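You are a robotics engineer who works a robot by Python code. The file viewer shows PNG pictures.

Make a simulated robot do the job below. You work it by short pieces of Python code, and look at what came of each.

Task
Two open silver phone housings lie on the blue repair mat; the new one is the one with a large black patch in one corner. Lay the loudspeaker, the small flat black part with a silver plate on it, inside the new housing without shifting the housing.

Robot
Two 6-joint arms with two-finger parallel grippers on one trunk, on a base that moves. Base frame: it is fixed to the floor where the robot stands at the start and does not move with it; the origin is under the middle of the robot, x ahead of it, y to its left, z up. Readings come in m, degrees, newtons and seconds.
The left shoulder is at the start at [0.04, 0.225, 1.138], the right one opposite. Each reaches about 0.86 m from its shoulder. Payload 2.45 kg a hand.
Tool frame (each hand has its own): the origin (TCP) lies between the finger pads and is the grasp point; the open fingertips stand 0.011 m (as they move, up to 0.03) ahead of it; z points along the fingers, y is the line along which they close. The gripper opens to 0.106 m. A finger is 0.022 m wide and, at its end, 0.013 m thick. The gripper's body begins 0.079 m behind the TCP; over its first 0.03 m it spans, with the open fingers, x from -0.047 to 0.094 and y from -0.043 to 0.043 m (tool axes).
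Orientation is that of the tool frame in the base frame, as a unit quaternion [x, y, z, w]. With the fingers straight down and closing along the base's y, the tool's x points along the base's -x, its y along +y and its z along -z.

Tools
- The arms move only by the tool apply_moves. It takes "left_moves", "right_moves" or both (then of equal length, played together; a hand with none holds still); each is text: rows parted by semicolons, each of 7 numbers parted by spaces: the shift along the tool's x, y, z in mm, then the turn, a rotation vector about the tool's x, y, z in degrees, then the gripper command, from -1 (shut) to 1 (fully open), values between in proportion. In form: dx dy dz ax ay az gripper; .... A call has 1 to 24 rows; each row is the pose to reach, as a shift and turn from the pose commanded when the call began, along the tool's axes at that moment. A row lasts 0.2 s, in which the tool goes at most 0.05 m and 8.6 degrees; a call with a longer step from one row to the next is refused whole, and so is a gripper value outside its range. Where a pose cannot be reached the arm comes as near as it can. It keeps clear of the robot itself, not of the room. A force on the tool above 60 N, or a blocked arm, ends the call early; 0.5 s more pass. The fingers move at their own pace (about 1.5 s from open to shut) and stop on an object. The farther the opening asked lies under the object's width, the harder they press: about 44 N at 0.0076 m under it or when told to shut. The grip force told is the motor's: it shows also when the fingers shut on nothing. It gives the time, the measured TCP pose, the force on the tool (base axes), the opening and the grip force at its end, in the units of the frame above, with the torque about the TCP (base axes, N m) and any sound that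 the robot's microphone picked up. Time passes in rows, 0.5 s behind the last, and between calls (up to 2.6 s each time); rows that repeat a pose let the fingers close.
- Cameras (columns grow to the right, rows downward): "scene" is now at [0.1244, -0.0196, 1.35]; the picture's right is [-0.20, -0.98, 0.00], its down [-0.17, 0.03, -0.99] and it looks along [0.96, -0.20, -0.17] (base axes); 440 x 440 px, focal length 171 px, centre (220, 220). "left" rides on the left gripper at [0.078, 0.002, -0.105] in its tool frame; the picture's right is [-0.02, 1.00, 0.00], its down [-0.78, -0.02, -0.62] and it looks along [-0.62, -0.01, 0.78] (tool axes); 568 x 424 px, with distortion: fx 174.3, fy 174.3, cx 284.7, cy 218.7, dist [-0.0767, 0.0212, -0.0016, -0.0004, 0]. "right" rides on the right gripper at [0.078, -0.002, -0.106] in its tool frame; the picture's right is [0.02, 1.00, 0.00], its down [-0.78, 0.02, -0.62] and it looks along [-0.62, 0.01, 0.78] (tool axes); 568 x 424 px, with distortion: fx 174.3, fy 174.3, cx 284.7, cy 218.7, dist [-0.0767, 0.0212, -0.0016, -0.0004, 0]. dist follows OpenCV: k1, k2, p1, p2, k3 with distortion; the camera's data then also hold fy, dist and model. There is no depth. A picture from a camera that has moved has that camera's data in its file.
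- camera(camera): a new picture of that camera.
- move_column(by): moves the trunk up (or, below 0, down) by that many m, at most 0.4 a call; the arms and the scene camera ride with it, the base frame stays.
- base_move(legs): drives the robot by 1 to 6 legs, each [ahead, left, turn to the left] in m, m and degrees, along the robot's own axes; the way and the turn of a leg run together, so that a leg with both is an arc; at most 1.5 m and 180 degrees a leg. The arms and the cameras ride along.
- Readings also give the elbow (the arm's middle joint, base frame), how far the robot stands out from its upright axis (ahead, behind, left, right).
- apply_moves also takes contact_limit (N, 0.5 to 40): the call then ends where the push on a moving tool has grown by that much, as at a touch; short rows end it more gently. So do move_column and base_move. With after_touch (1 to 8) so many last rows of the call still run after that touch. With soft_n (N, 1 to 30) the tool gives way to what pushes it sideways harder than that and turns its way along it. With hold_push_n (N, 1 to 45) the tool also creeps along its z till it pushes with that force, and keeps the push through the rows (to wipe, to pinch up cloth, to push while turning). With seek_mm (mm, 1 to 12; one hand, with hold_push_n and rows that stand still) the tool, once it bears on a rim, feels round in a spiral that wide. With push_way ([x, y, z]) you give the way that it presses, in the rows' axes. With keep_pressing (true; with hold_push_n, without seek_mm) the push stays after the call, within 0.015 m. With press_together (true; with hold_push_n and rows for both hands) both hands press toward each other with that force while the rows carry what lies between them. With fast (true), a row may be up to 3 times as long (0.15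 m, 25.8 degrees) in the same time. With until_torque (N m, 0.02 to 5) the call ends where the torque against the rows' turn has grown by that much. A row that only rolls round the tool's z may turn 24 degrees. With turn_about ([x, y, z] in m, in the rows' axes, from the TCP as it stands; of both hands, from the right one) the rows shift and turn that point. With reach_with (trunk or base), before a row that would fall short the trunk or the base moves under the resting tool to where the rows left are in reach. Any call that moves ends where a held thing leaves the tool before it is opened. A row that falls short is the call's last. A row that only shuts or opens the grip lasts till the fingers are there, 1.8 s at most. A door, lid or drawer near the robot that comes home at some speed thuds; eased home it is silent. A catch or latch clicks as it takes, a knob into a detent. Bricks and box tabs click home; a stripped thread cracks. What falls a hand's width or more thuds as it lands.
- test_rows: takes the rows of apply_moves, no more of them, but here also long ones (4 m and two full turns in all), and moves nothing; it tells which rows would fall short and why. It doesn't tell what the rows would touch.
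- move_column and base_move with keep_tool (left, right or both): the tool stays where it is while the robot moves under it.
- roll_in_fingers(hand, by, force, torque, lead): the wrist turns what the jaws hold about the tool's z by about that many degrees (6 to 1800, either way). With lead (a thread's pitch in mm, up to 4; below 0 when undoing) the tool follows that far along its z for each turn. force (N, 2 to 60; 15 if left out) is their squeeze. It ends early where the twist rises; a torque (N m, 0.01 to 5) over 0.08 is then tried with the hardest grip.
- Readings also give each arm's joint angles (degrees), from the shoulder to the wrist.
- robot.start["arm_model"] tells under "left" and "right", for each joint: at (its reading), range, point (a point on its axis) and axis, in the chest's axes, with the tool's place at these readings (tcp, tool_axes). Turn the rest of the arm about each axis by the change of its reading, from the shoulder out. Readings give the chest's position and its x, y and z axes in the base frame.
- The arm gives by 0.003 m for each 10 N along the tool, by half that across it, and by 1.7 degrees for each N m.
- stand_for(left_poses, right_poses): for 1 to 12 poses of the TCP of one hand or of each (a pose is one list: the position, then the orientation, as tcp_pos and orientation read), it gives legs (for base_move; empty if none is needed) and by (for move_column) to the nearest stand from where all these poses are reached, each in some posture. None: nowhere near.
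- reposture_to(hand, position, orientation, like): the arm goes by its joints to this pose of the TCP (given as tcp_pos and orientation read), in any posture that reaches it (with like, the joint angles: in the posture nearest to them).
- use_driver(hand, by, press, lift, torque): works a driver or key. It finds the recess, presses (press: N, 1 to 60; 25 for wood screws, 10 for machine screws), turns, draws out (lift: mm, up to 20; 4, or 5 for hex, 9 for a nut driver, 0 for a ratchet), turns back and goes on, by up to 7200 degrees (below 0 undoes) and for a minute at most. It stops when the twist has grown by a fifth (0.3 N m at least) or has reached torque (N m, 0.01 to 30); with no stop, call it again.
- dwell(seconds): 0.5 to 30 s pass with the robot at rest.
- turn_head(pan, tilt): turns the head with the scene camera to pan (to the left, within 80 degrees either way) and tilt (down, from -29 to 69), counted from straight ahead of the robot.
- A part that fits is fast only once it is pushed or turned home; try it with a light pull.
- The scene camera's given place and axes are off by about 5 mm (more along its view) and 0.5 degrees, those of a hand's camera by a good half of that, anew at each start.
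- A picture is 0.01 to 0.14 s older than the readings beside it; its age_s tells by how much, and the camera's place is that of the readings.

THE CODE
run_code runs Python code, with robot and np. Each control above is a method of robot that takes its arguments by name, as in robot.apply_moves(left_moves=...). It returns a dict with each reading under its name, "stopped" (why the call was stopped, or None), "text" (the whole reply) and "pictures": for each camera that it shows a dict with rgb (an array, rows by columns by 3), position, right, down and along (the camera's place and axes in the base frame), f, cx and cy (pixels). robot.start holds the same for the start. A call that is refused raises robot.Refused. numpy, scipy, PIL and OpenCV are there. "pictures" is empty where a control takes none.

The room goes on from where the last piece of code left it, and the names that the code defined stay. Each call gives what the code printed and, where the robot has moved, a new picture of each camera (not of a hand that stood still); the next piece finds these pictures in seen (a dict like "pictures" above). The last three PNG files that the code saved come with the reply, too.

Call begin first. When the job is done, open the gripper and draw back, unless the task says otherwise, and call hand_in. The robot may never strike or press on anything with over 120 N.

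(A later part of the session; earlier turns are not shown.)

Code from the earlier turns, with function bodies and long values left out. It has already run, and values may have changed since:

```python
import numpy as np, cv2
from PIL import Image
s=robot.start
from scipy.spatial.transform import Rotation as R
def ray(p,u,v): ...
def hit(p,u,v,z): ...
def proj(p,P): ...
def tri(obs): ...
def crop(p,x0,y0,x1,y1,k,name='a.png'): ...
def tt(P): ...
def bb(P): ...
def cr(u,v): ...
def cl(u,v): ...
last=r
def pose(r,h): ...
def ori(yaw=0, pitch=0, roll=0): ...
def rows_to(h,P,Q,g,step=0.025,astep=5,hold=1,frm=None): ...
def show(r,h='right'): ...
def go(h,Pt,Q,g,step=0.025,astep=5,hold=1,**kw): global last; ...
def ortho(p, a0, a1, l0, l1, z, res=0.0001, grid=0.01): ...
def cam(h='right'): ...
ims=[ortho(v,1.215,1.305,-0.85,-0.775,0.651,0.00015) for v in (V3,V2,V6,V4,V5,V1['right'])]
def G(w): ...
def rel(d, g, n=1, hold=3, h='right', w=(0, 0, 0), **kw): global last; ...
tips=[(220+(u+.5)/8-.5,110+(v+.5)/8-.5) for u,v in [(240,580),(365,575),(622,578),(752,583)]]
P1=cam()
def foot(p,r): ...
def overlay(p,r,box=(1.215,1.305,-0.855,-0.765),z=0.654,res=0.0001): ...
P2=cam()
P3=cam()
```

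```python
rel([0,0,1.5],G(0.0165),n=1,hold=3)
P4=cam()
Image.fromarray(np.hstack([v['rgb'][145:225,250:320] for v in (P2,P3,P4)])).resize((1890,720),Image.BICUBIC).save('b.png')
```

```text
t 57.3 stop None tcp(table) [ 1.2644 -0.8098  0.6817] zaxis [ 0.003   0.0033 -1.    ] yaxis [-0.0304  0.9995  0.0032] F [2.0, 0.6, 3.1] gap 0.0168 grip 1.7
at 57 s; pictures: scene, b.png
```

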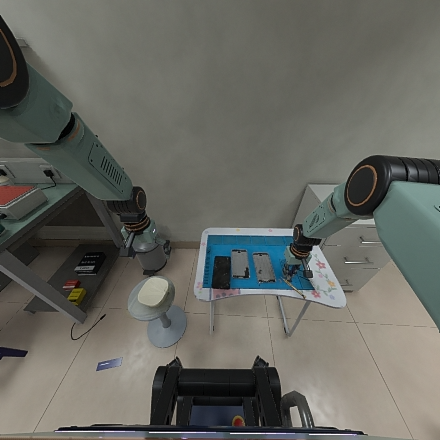

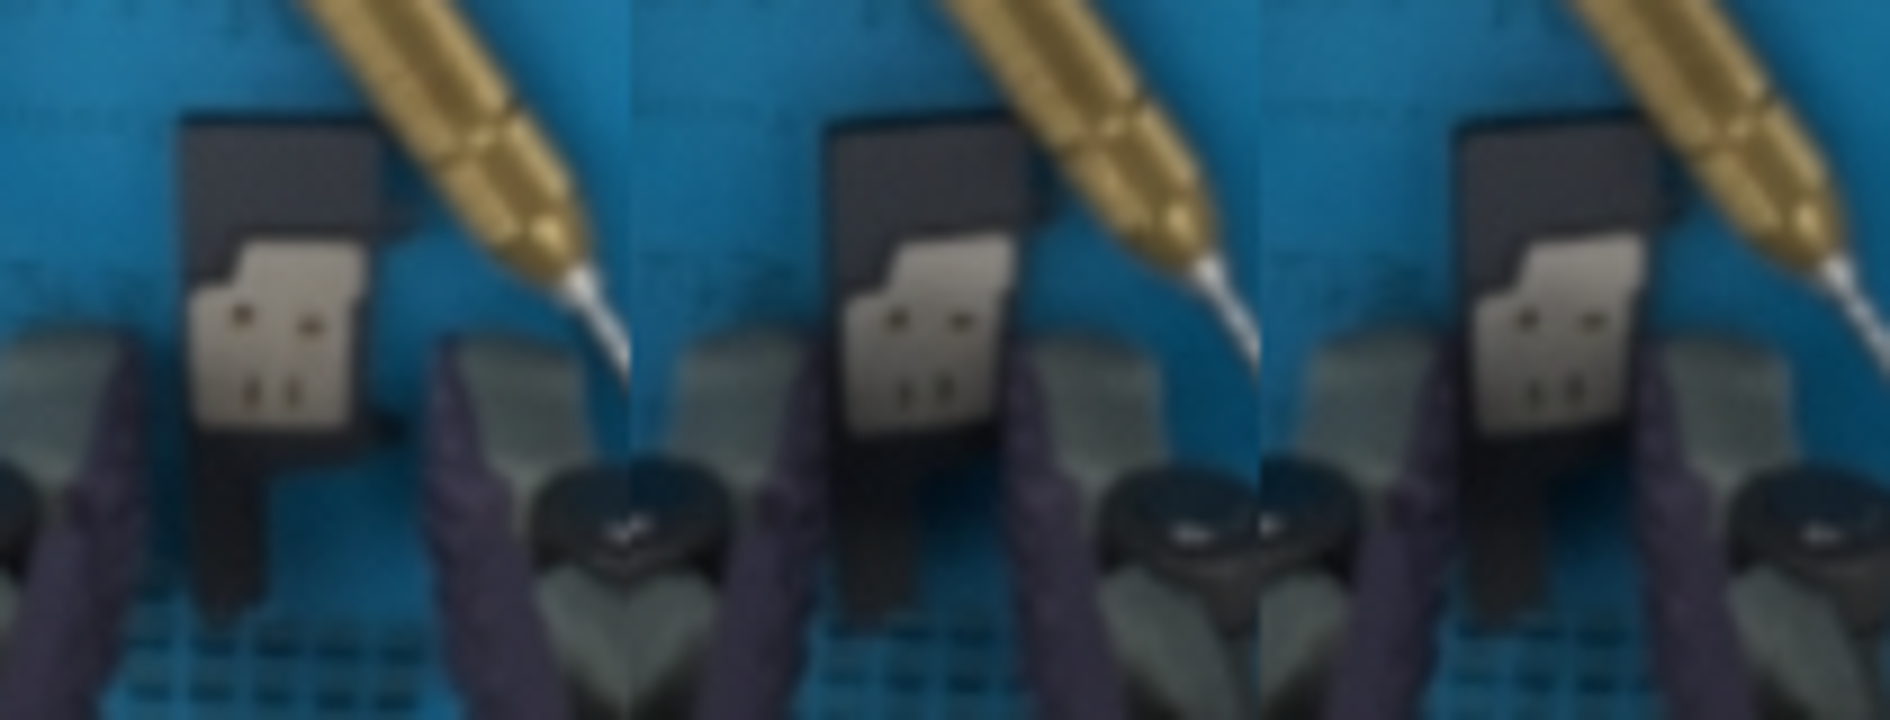

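```python
rel([0,0,2.0],G(0.0165),n=2,hold=3)
P5=cam()
Image.fromarray(np.hstack([v['rgb'][145:225,250:320] for v in (P2,P4,P5)])).resize((1890,720),Image.BICUBIC).save('b.png')
```

```text
t 58.4 stop None tcp(table) [ 1.2636 -0.809   0.6823] zaxis [-0.0014  0.0025 -1.    ] yaxis [-0.0304  0.9995  0.0025] F [-0.2, -0.2, 0.0] gap 0.0168 grip 0.1
at 58 s; pictures: scene, b.png
```

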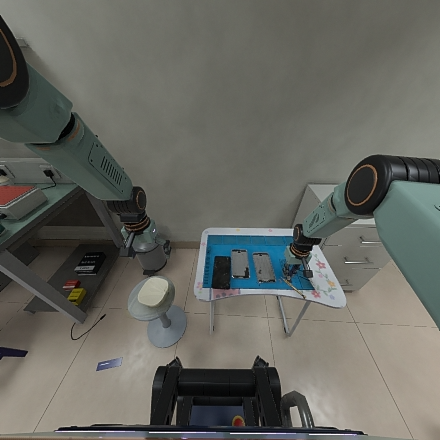

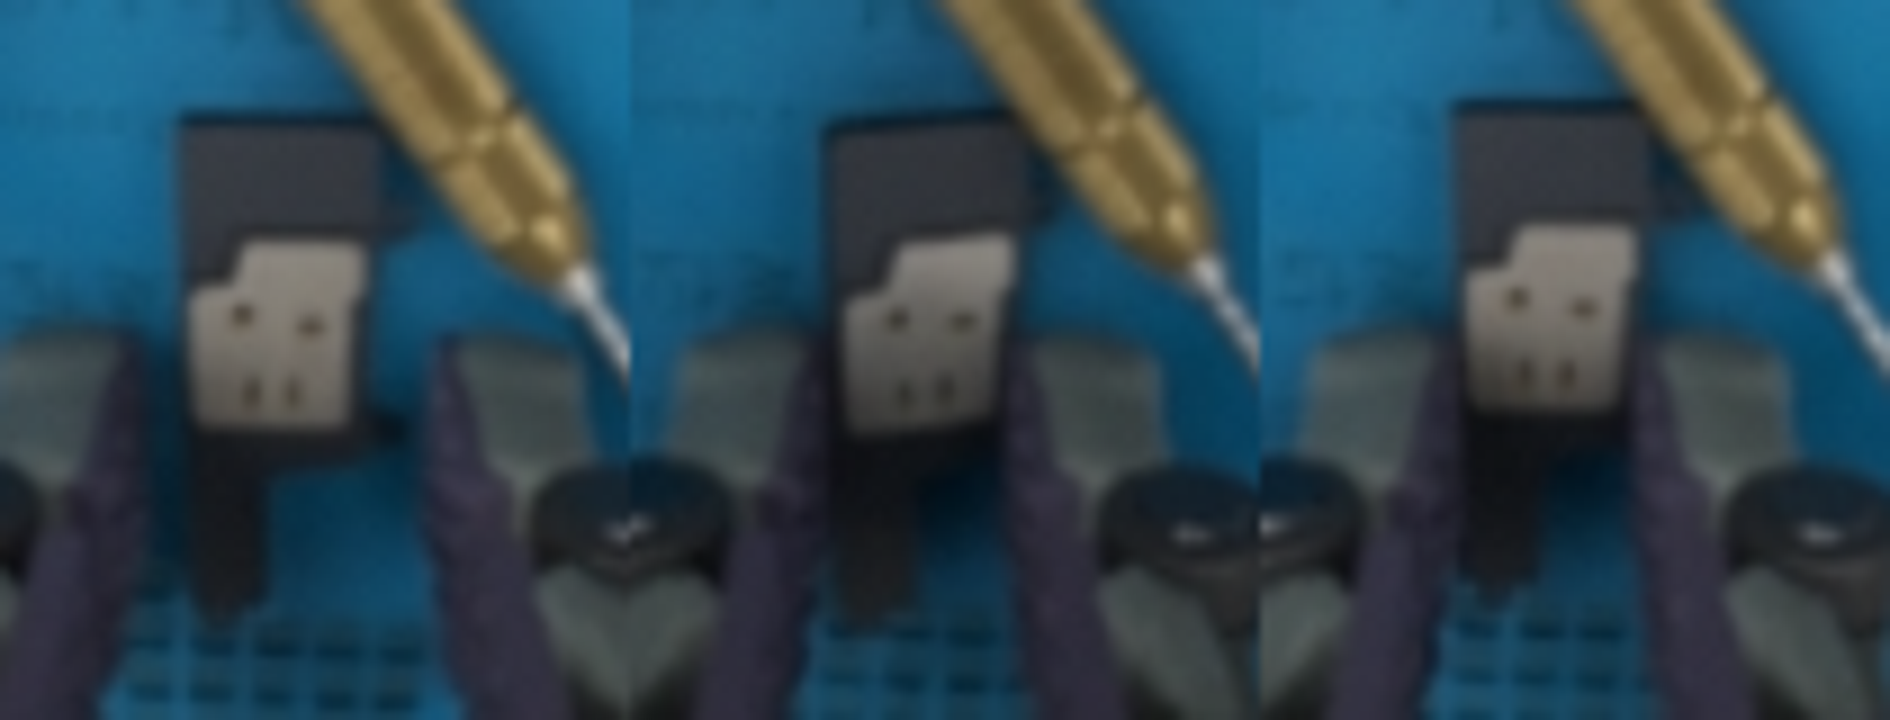

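```python
rel([0,0,1.0],G(0.021),n=1,hold=3)
rel([0,0,8],G(0.021),n=3,hold=1)
go('right',[1.2815,-0.8150,0.688],ori(1.5),G(0.017),step=0.005,hold=4)
P6=cam()
crop(P6,220,110,350,240,8,'b.png')
Image.fromarray(ortho(P6,1.215,1.305,-0.855,-0.765,0.655,0.0001)).save('a.png')
```

```text
t 59.3 stop None tcp(table) [ 1.264  -0.8098  0.6838] zaxis [-0.0014  0.0025 -1.    ] yaxis [-0.0304  0.9995  0.0025] F [-0.3, -0.1, -0.4] gap 0.021 grip 0.0
t 60.3 stop None tcp(table) [ 1.2639 -0.8093  0.6914] zaxis [-0.0019  0.0005 -1.    ] yaxis [-0.0304  0.9995  0.0006] F [-0.6, 0.1, -1.0] gap 0.021 grip 0.0
t 62.0 stop None tcp(table) [ 1.282  -0.8146  0.6889] zaxis [-0.0014  0.0025 -1.    ] yaxis [-0.0197  0.9998  0.0025] F [0.4, 0.3, 0.4] gap 0.0168 grip 0.1
at 62 s; pictures: scene, right, b.png, a.png
```

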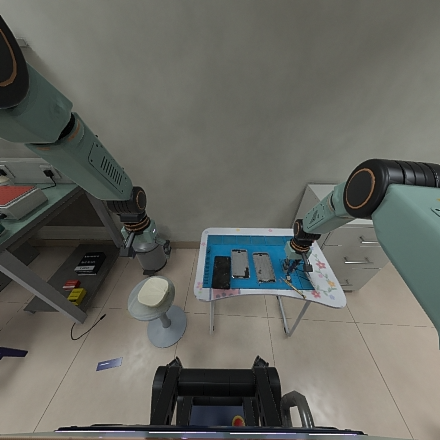

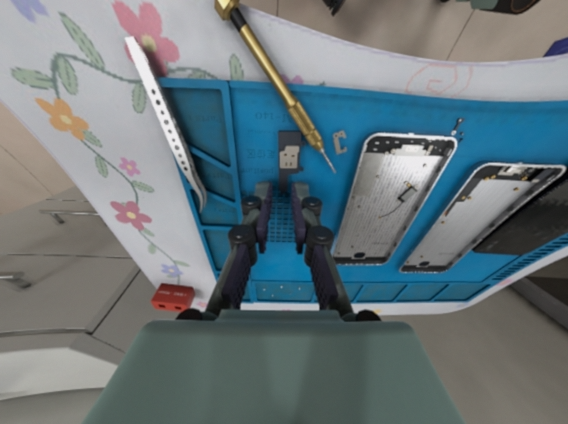

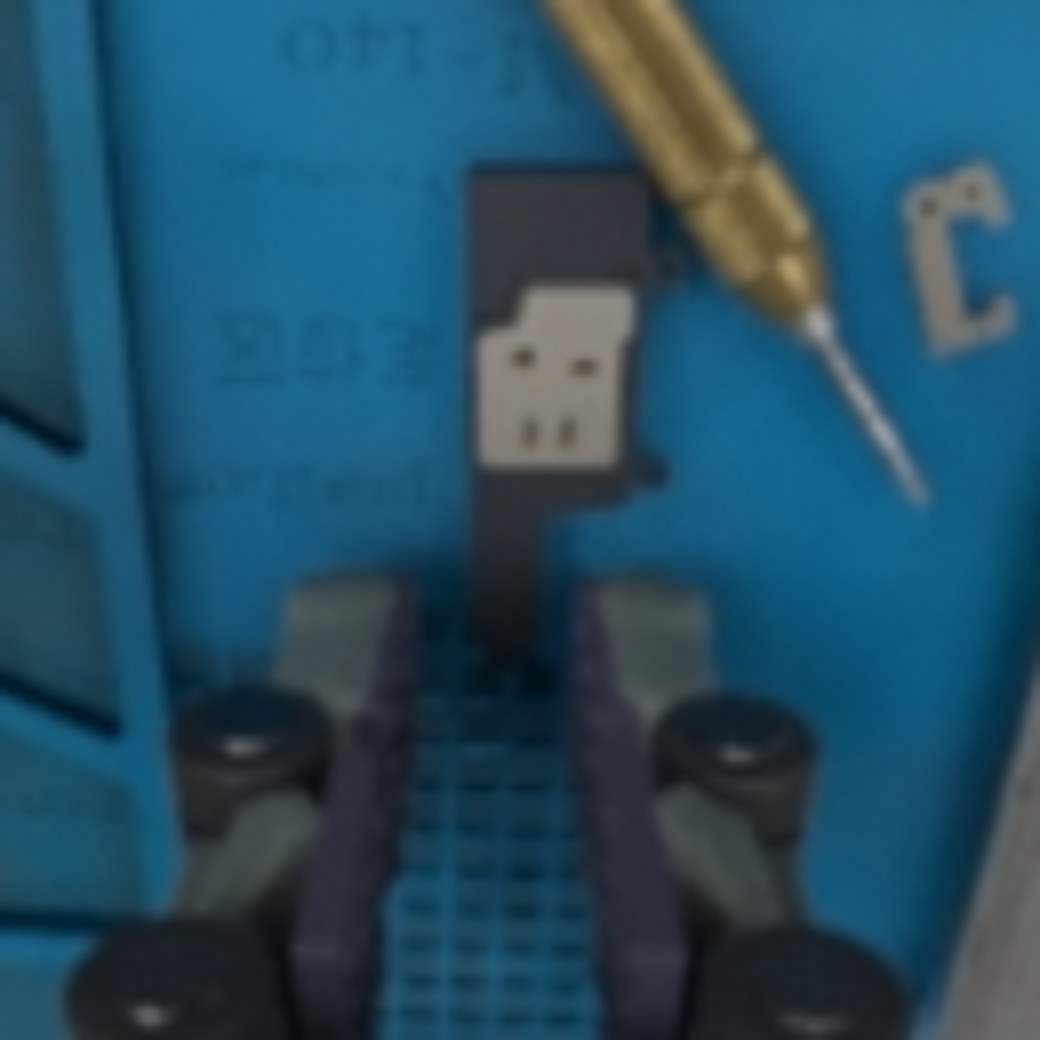

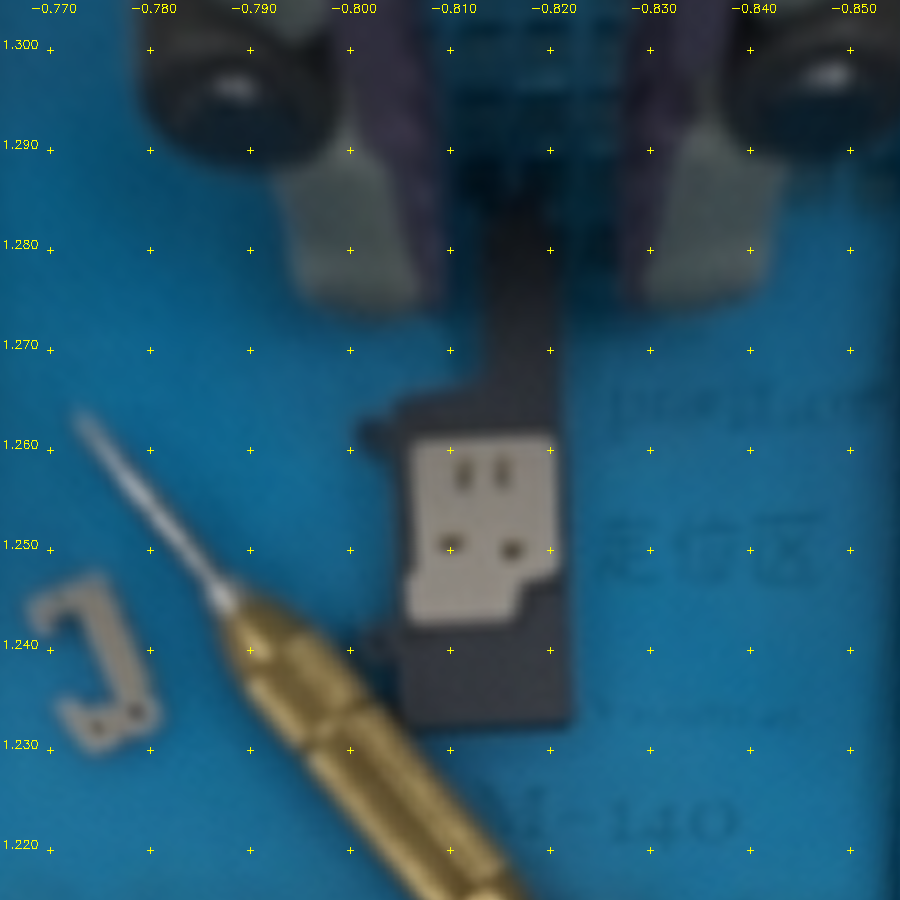

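```python
rel([-1.3,1.0,-4],G(0.017),n=2,hold=1)
rel([0,0,-8],G(0.017),n=14,hold=0,contact_limit=2.5)
P7=cam()
crop(P7,220,110,350,240,8,'b.png')
```

```text
t 62.9 stop None tcp(table) [ 1.2798 -0.8129  0.6841] zaxis [-0.0014  0.0025 -1.    ] yaxis [-0.0197  0.9998  0.0025] F [-0.2, -0.4, 0.0] gap 0.0168 grip 0.1
t 66.3 stop stopped in row 14 (right hand): the force on the tool changed by as much as was asked; the commanded pose now lies on the row's line, as far along as the tool got tcp(table) [ 1.281  -0.8142  0.6795] zaxis [-0.0019  0.0005 -1.    ] yaxis [-0.0197  0.9998  0.0006] F [0.1, 0.4, -0.4] gap 0.0163 grip 0.0
at 66 s; pictures: scene, right, b.png
```

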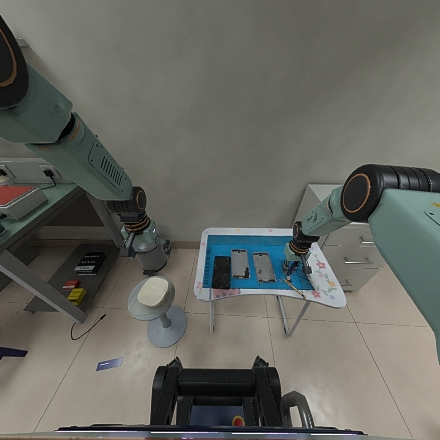

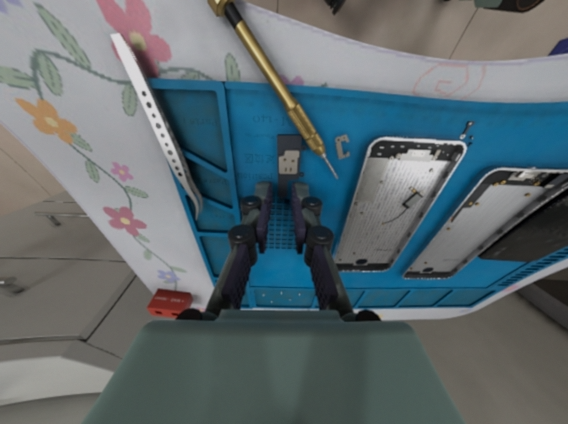

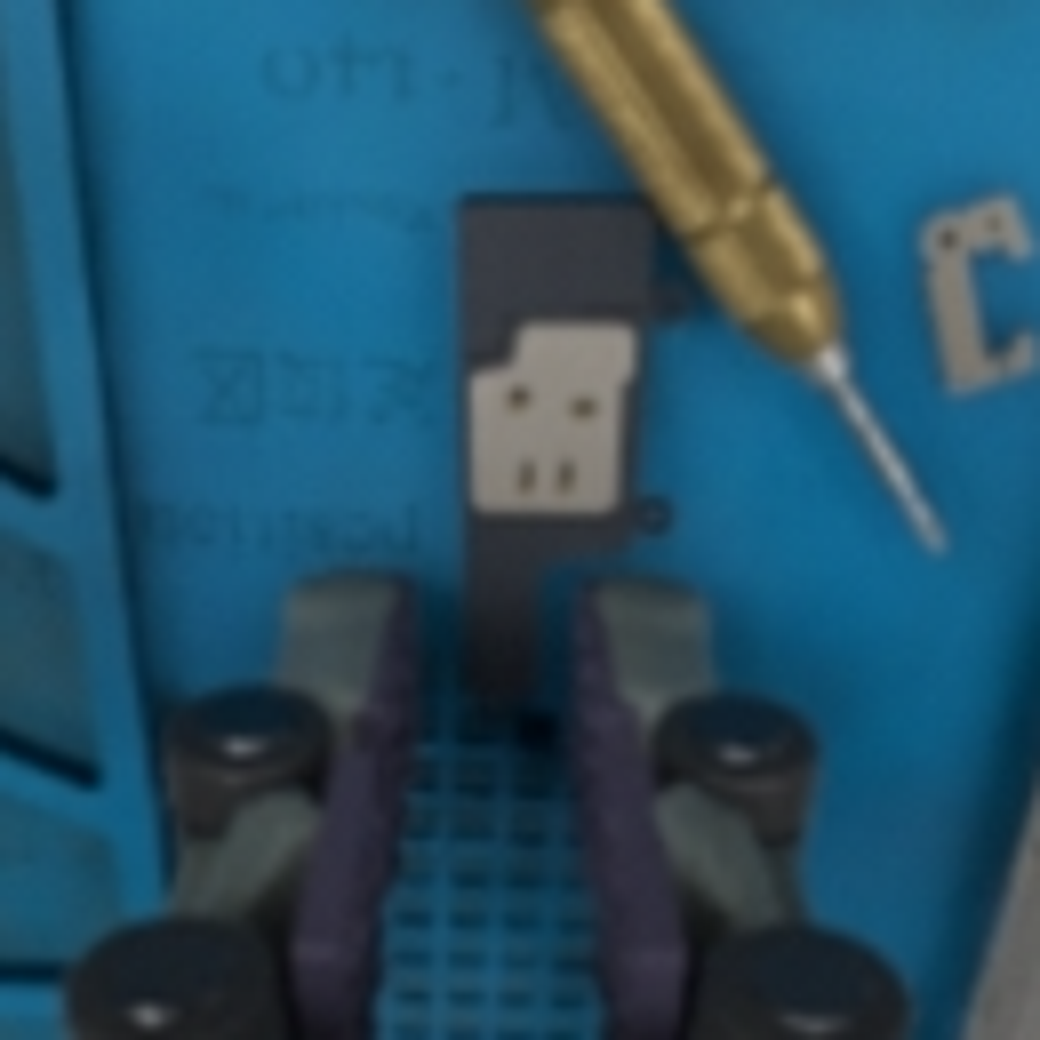

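```python
rel([0,0.3,0.7],G(0.017),n=1,hold=1)
rel([0,0,0],G(0.0035),n=1,hold=6)
P8=cam()
crop(P8,220,110,350,240,8,'b.png')
```

```text
t 67.1 stop None tcp(table) [ 1.2804 -0.8141  0.6793] zaxis [ 0.  0. -1.] yaxis [-0.0222  0.9998  0.    ] F [0.1, 0.1, 0.5] gap 0.0163 grip 0.2
t 69.0 stop None tcp(table) [ 1.2804 -0.8142  0.6794] zaxis [ 0.  0. -1.] yaxis [-0.0222  0.9998  0.    ] F [0.0, -0.8, -0.1] gap 0.0081 grip 35.3
at 69 s; pictures: scene, right, b.png
```

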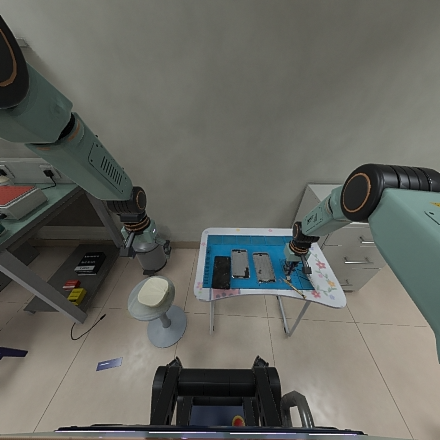

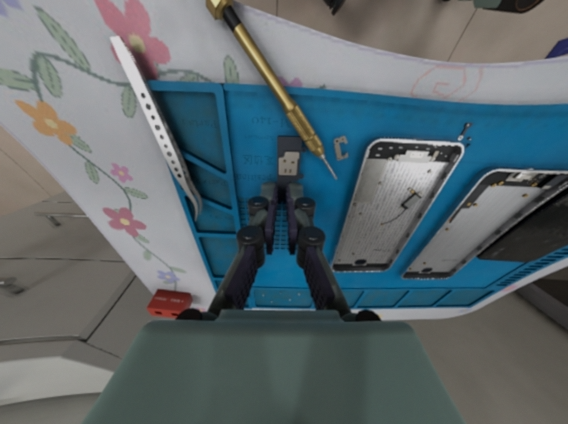

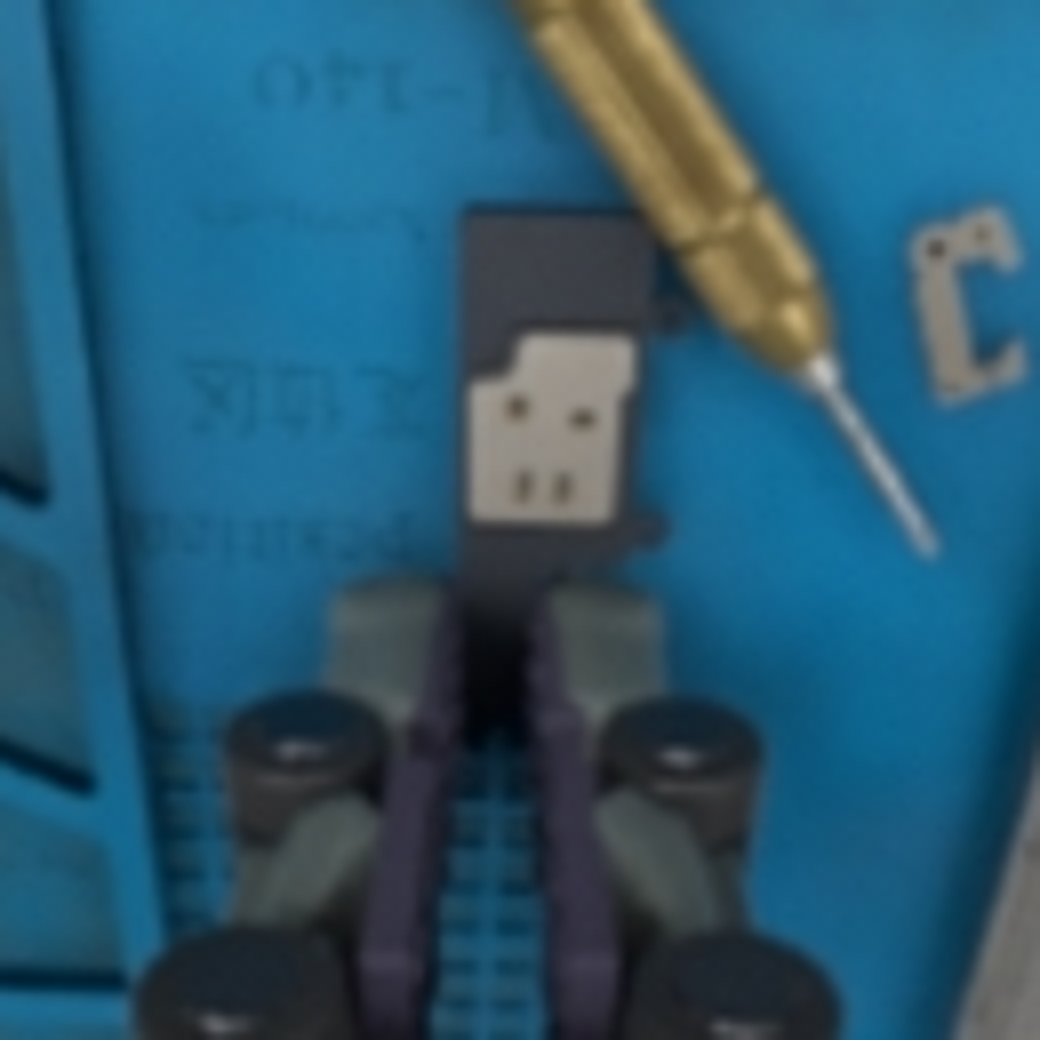

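```python
gh=G(0.0035)
rel([4,-3,3],gh,n=4,hold=1)
rel([0,0,15],gh,n=5,hold=2)
P9=cam()
Image.fromarray(np.hstack([v['rgb'][110:225,245:345] for v in (P8,P9)])).resize((1600,920),Image.BICUBIC).save('b.png')
```

```text
t 70.2 stop None tcp(table) [ 1.2853 -0.8158  0.6813] zaxis [-0.0019  0.0005 -1.    ] yaxis [-0.0197  0.9998  0.0006] F [0.1, 0.2, 0.3] gap 0.0081 grip 35.2
t 71.7 stop None tcp(table) [ 1.2853 -0.8159  0.6975] zaxis [ 0.0011  0.0038 -1.    ] yaxis [-0.0216  0.9998  0.0038] F [0.6, 0.1, -0.7] gap 0.0081 grip 0.1
at 72 s; pictures: scene, right, b.png
```

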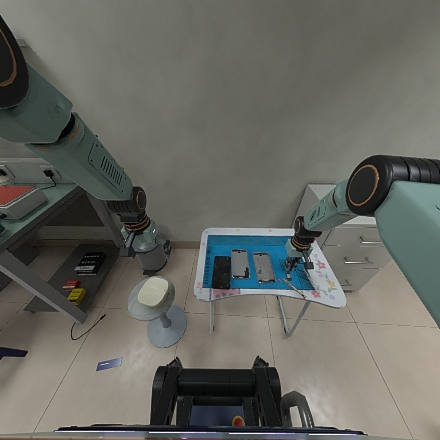

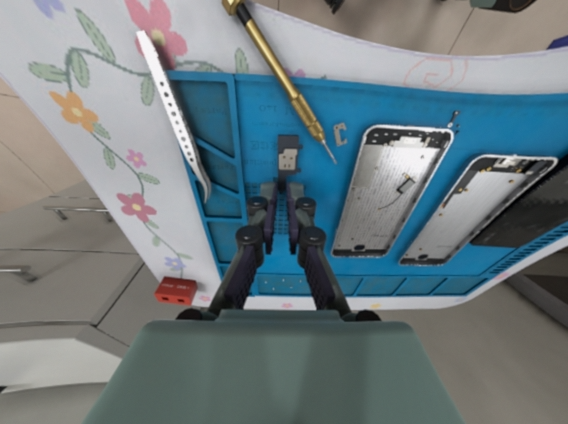

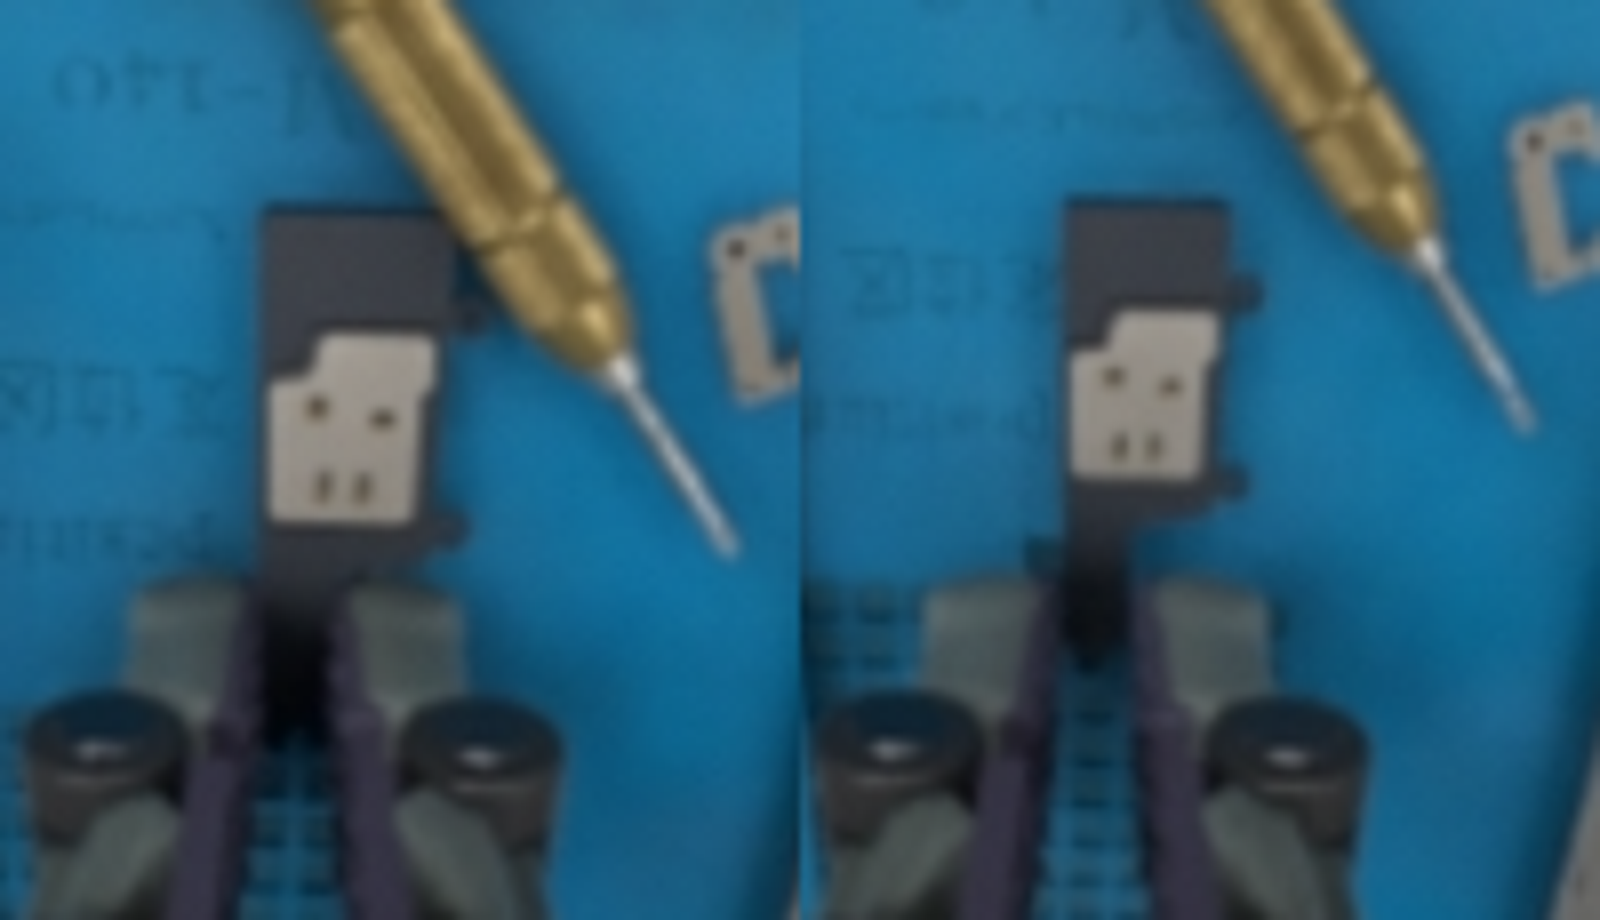

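```python
print(last['text'])
Image.fromarray(np.hstack([ortho(v,1.215,1.305,-0.855,-0.765,0.655,0.0001) for v in (P8,P9)])).save('a.png')
```

```text
time_s: 71.7
left_tcp_pos: [1.1777, 0.4139, 0.8478]
left_orientation: [-0.282, 0.959, 0.001, 0.0]
left_contact_force: [-0.2, -0.4, 0.1]
left_mean force: [-0.42, 0.08, 0.2]
left_ft_torque: [0.01, -0.01, -0.03]
left_finger_gap: 0.1061
left_grip_force: 0.1
left_joint angles: [131.0, 0.6, 0.0, 103.0, -0.9, -28.0, 0.3]
left_elbow: [1.0307, 0.3237, 1.3287]
right_tcp_pos: [1.5224, 0.0078, 0.6975]
right_orientation: [-0.292, 0.957, 0.002, 0.0]
right_contact_force: [0.6, 0.1, -0.7]
right_mean force: [-0.22, -0.24, 0.37]
right_ft_torque: [-0.01, -0.03, -0.01]
right_finger_gap: 0.0081
right_grip_force: 0.1
right_joint angles: [100.6, 9.4, 0.0, 69.1, -3.2, -31.4, -7.7]
right_elbow: [1.3553, -0.0752, 1.1682]
right joints allow a turn about the tool's z of: [180.0, -160.0]
trunk travel left (down, up): [-0.25, 0.255]
robot x, y, heading: [0.901, -0.0328, 32.8]
stands out: [0.597, 0.337, 0.39, 0.389]
chest position: [0.8987, -0.0372, 1.1383]
chest axes: [[0.8409, 0.5411, 0.0], [-0.5411, 0.8409, 0.0], [0.0, 0.0, 1.0]]
head pan, tilt: [0.1, 40.1]
at 72 s; pictures: a.png
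```

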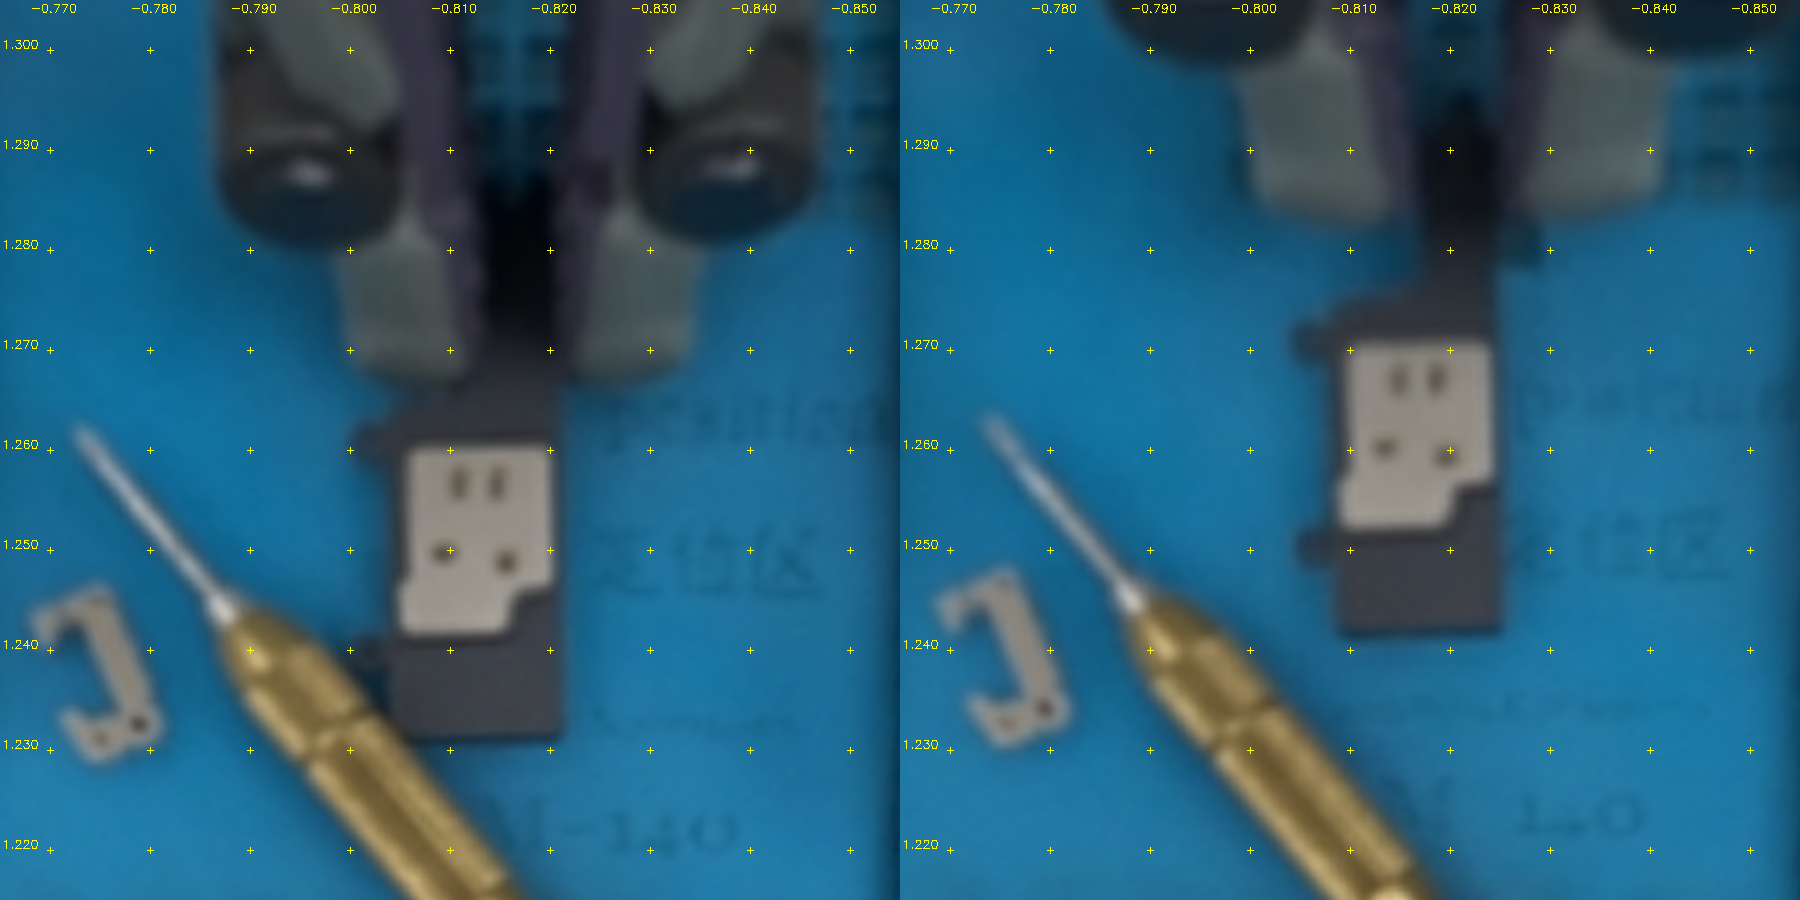

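```python
last=robot.dwell(seconds=1.0);show(last)
P10=cam()
Image.fromarray(np.hstack([v['rgb'][110:300,225:345] for v in (P8,P9,P10)])).resize((1800,950),Image.BICUBIC).save('b.png')
```

```text
t 72.7 stop None tcp(table) [ 1.2852 -0.8159  0.6976] zaxis [ 0.0011  0.0038 -1.    ] yaxis [-0.0216  0.9998  0.0038] F [0.4, 0.3, 0.6] gap 0.0034 grip 0.1
at 73 s; pictures: scene, right, b.png
```

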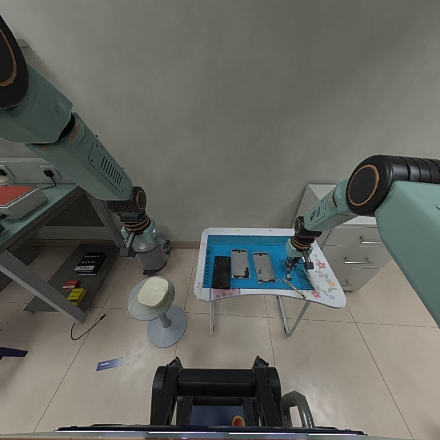

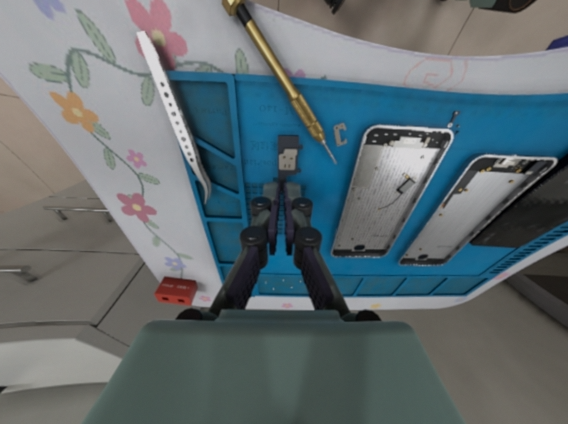

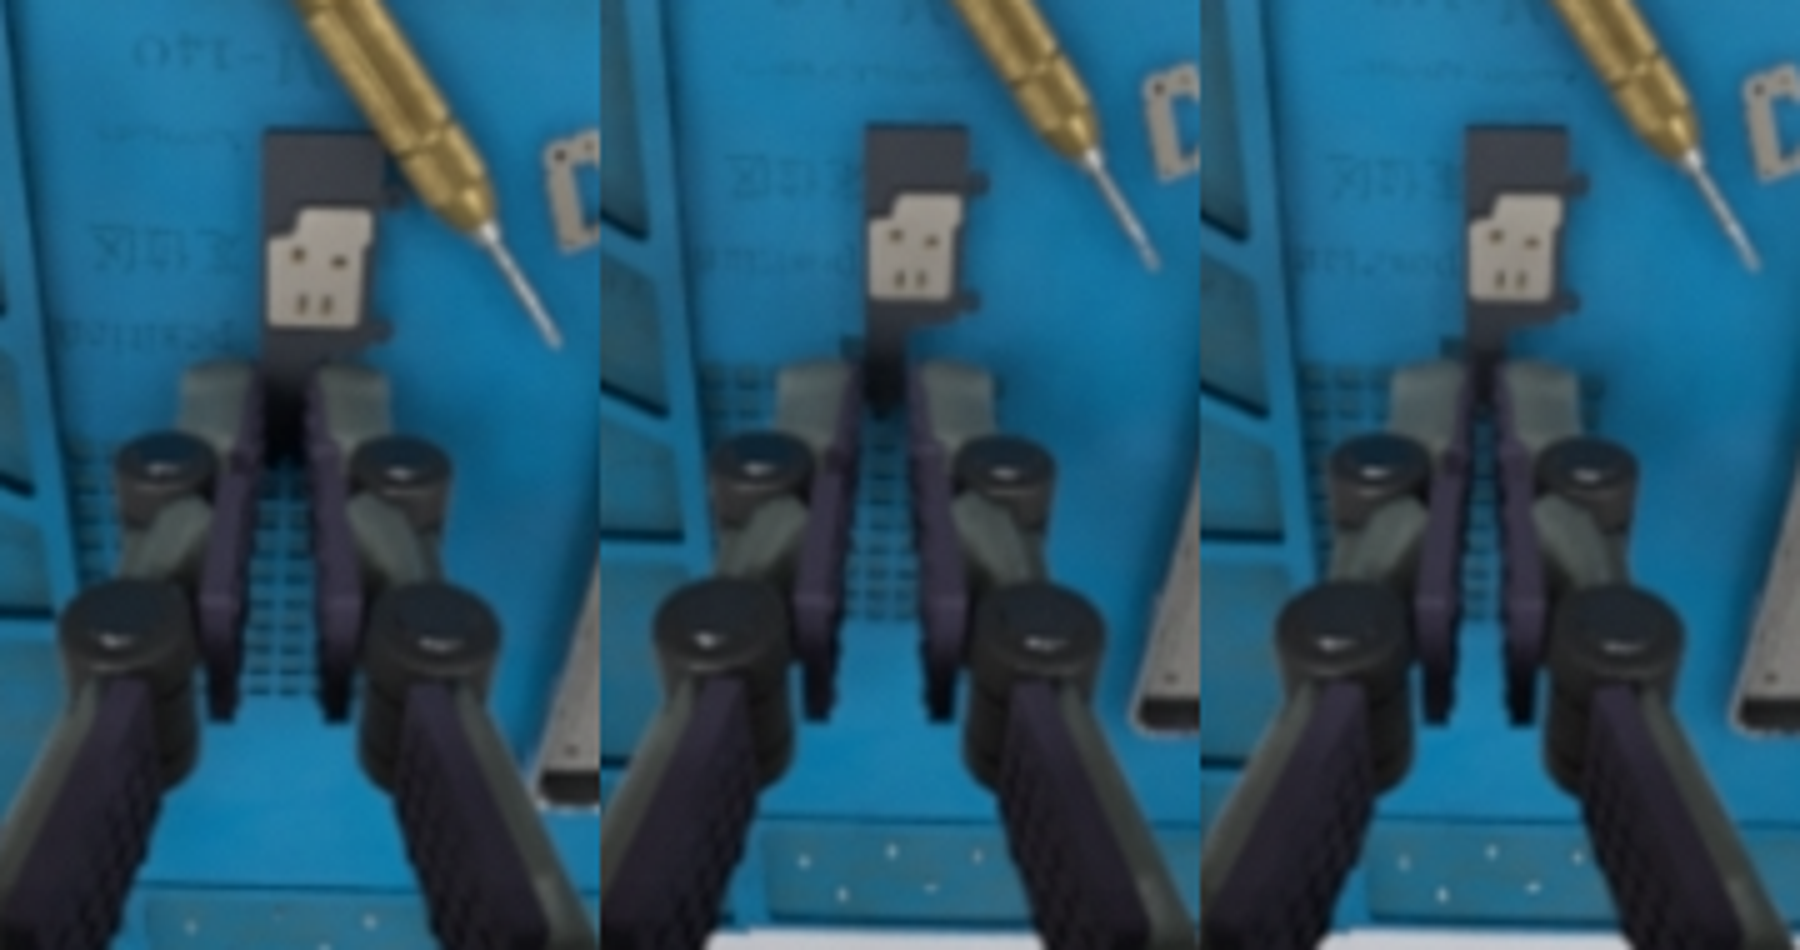

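```python
im=s['pictures']['left']['rgb']
a=np.hstack([im[180:300,150:240],im[180:300,335:425]]).astype(float)
a=(255*(a/255)**0.6).astype('u1')
Image.fromarray(a).resize((1620,1080),Image.BICUBIC).save('a.png')
im=ims[1]['rgb'] if isinstance(ims[1],dict) else s['pictures']['scene']['rgb']
Image.fromarray(np.hstack([im[330:400,225:295],s['pictures']['scene']['rgb'][370:440,10:80],s['pictures']['scene']['rgb'][370:440,60:130]])).resize((1890,630),Image.BICUBIC).save('b.png')
```

```text
at 73 s; pictures: a.png, b.png
```

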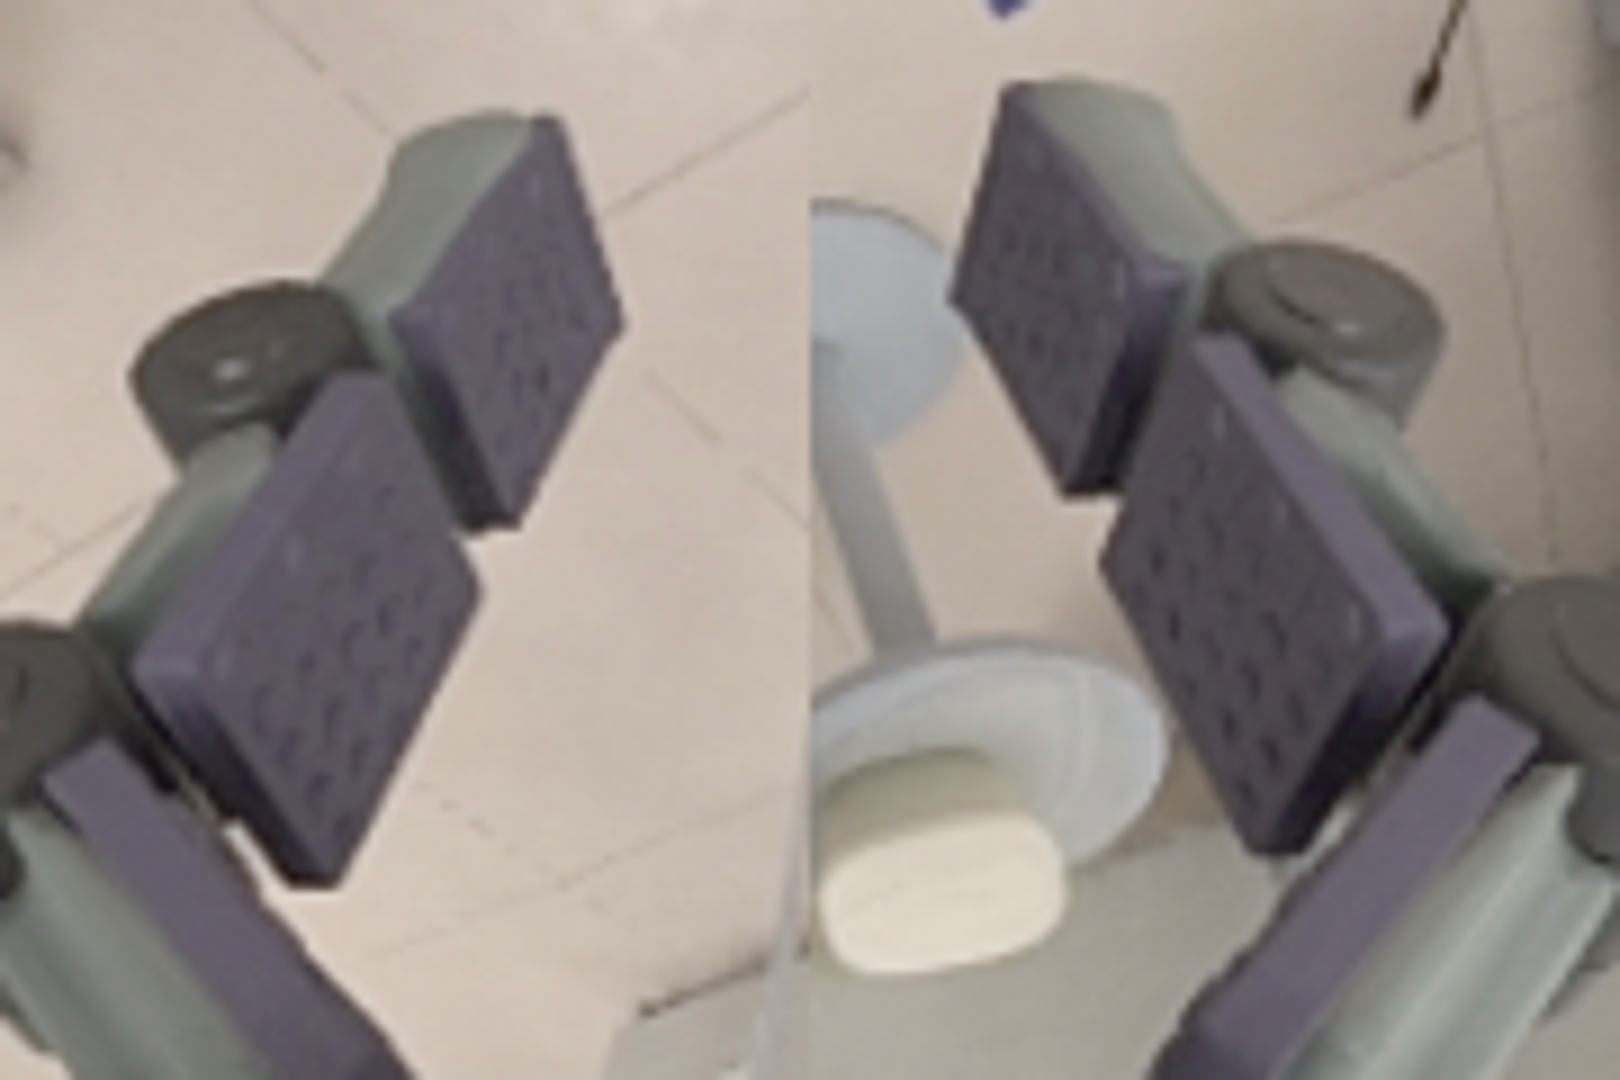

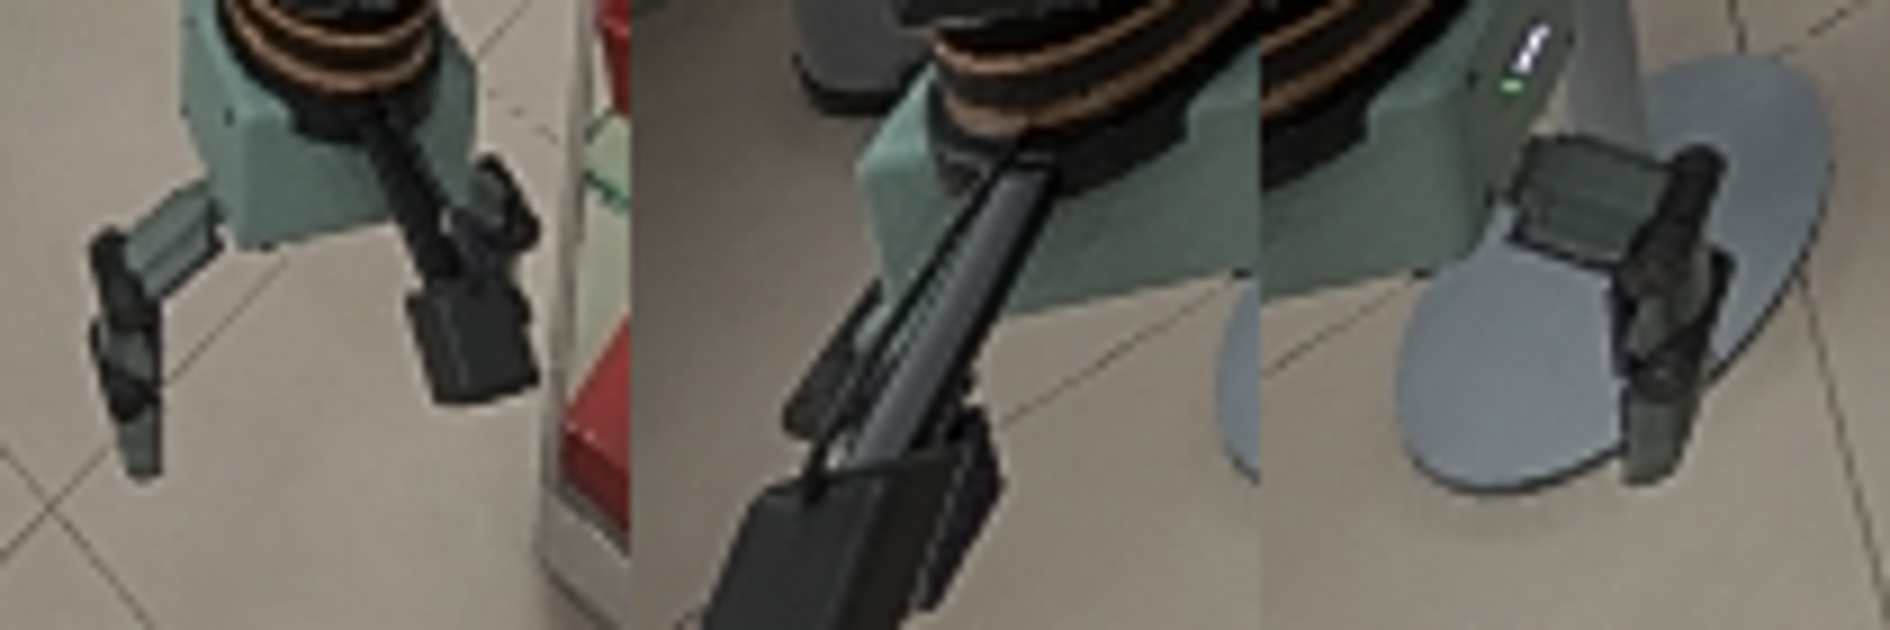

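```python
rel([0,0,0],G(0.017),n=1,hold=3)
go('right',[1.2925,-0.8165,0.686],ori(1.3),G(0.017),step=0.004,hold=3)
Q0=cam()
crop(Q0,220,110,350,240,8,'b.png')
```

```text
t 73.9 stop None tcp(table) [ 1.2852 -0.8159  0.6976] zaxis [ 0.0011  0.0038 -1.    ] yaxis [-0.0216  0.9998  0.0038] F [-0.2, -0.1, 0.3] gap 0.0172 grip 0.0
t 75.4 stop None tcp(table) [ 1.2926 -0.8182  0.6868] zaxis [-0.0016 -0.0058 -1.    ] yaxis [-0.0216  0.9998 -0.0057] F [-0.5, -0.9, -0.3] gap 0.0172 grip 0.1
at 75 s; pictures: scene, right, b.png
```

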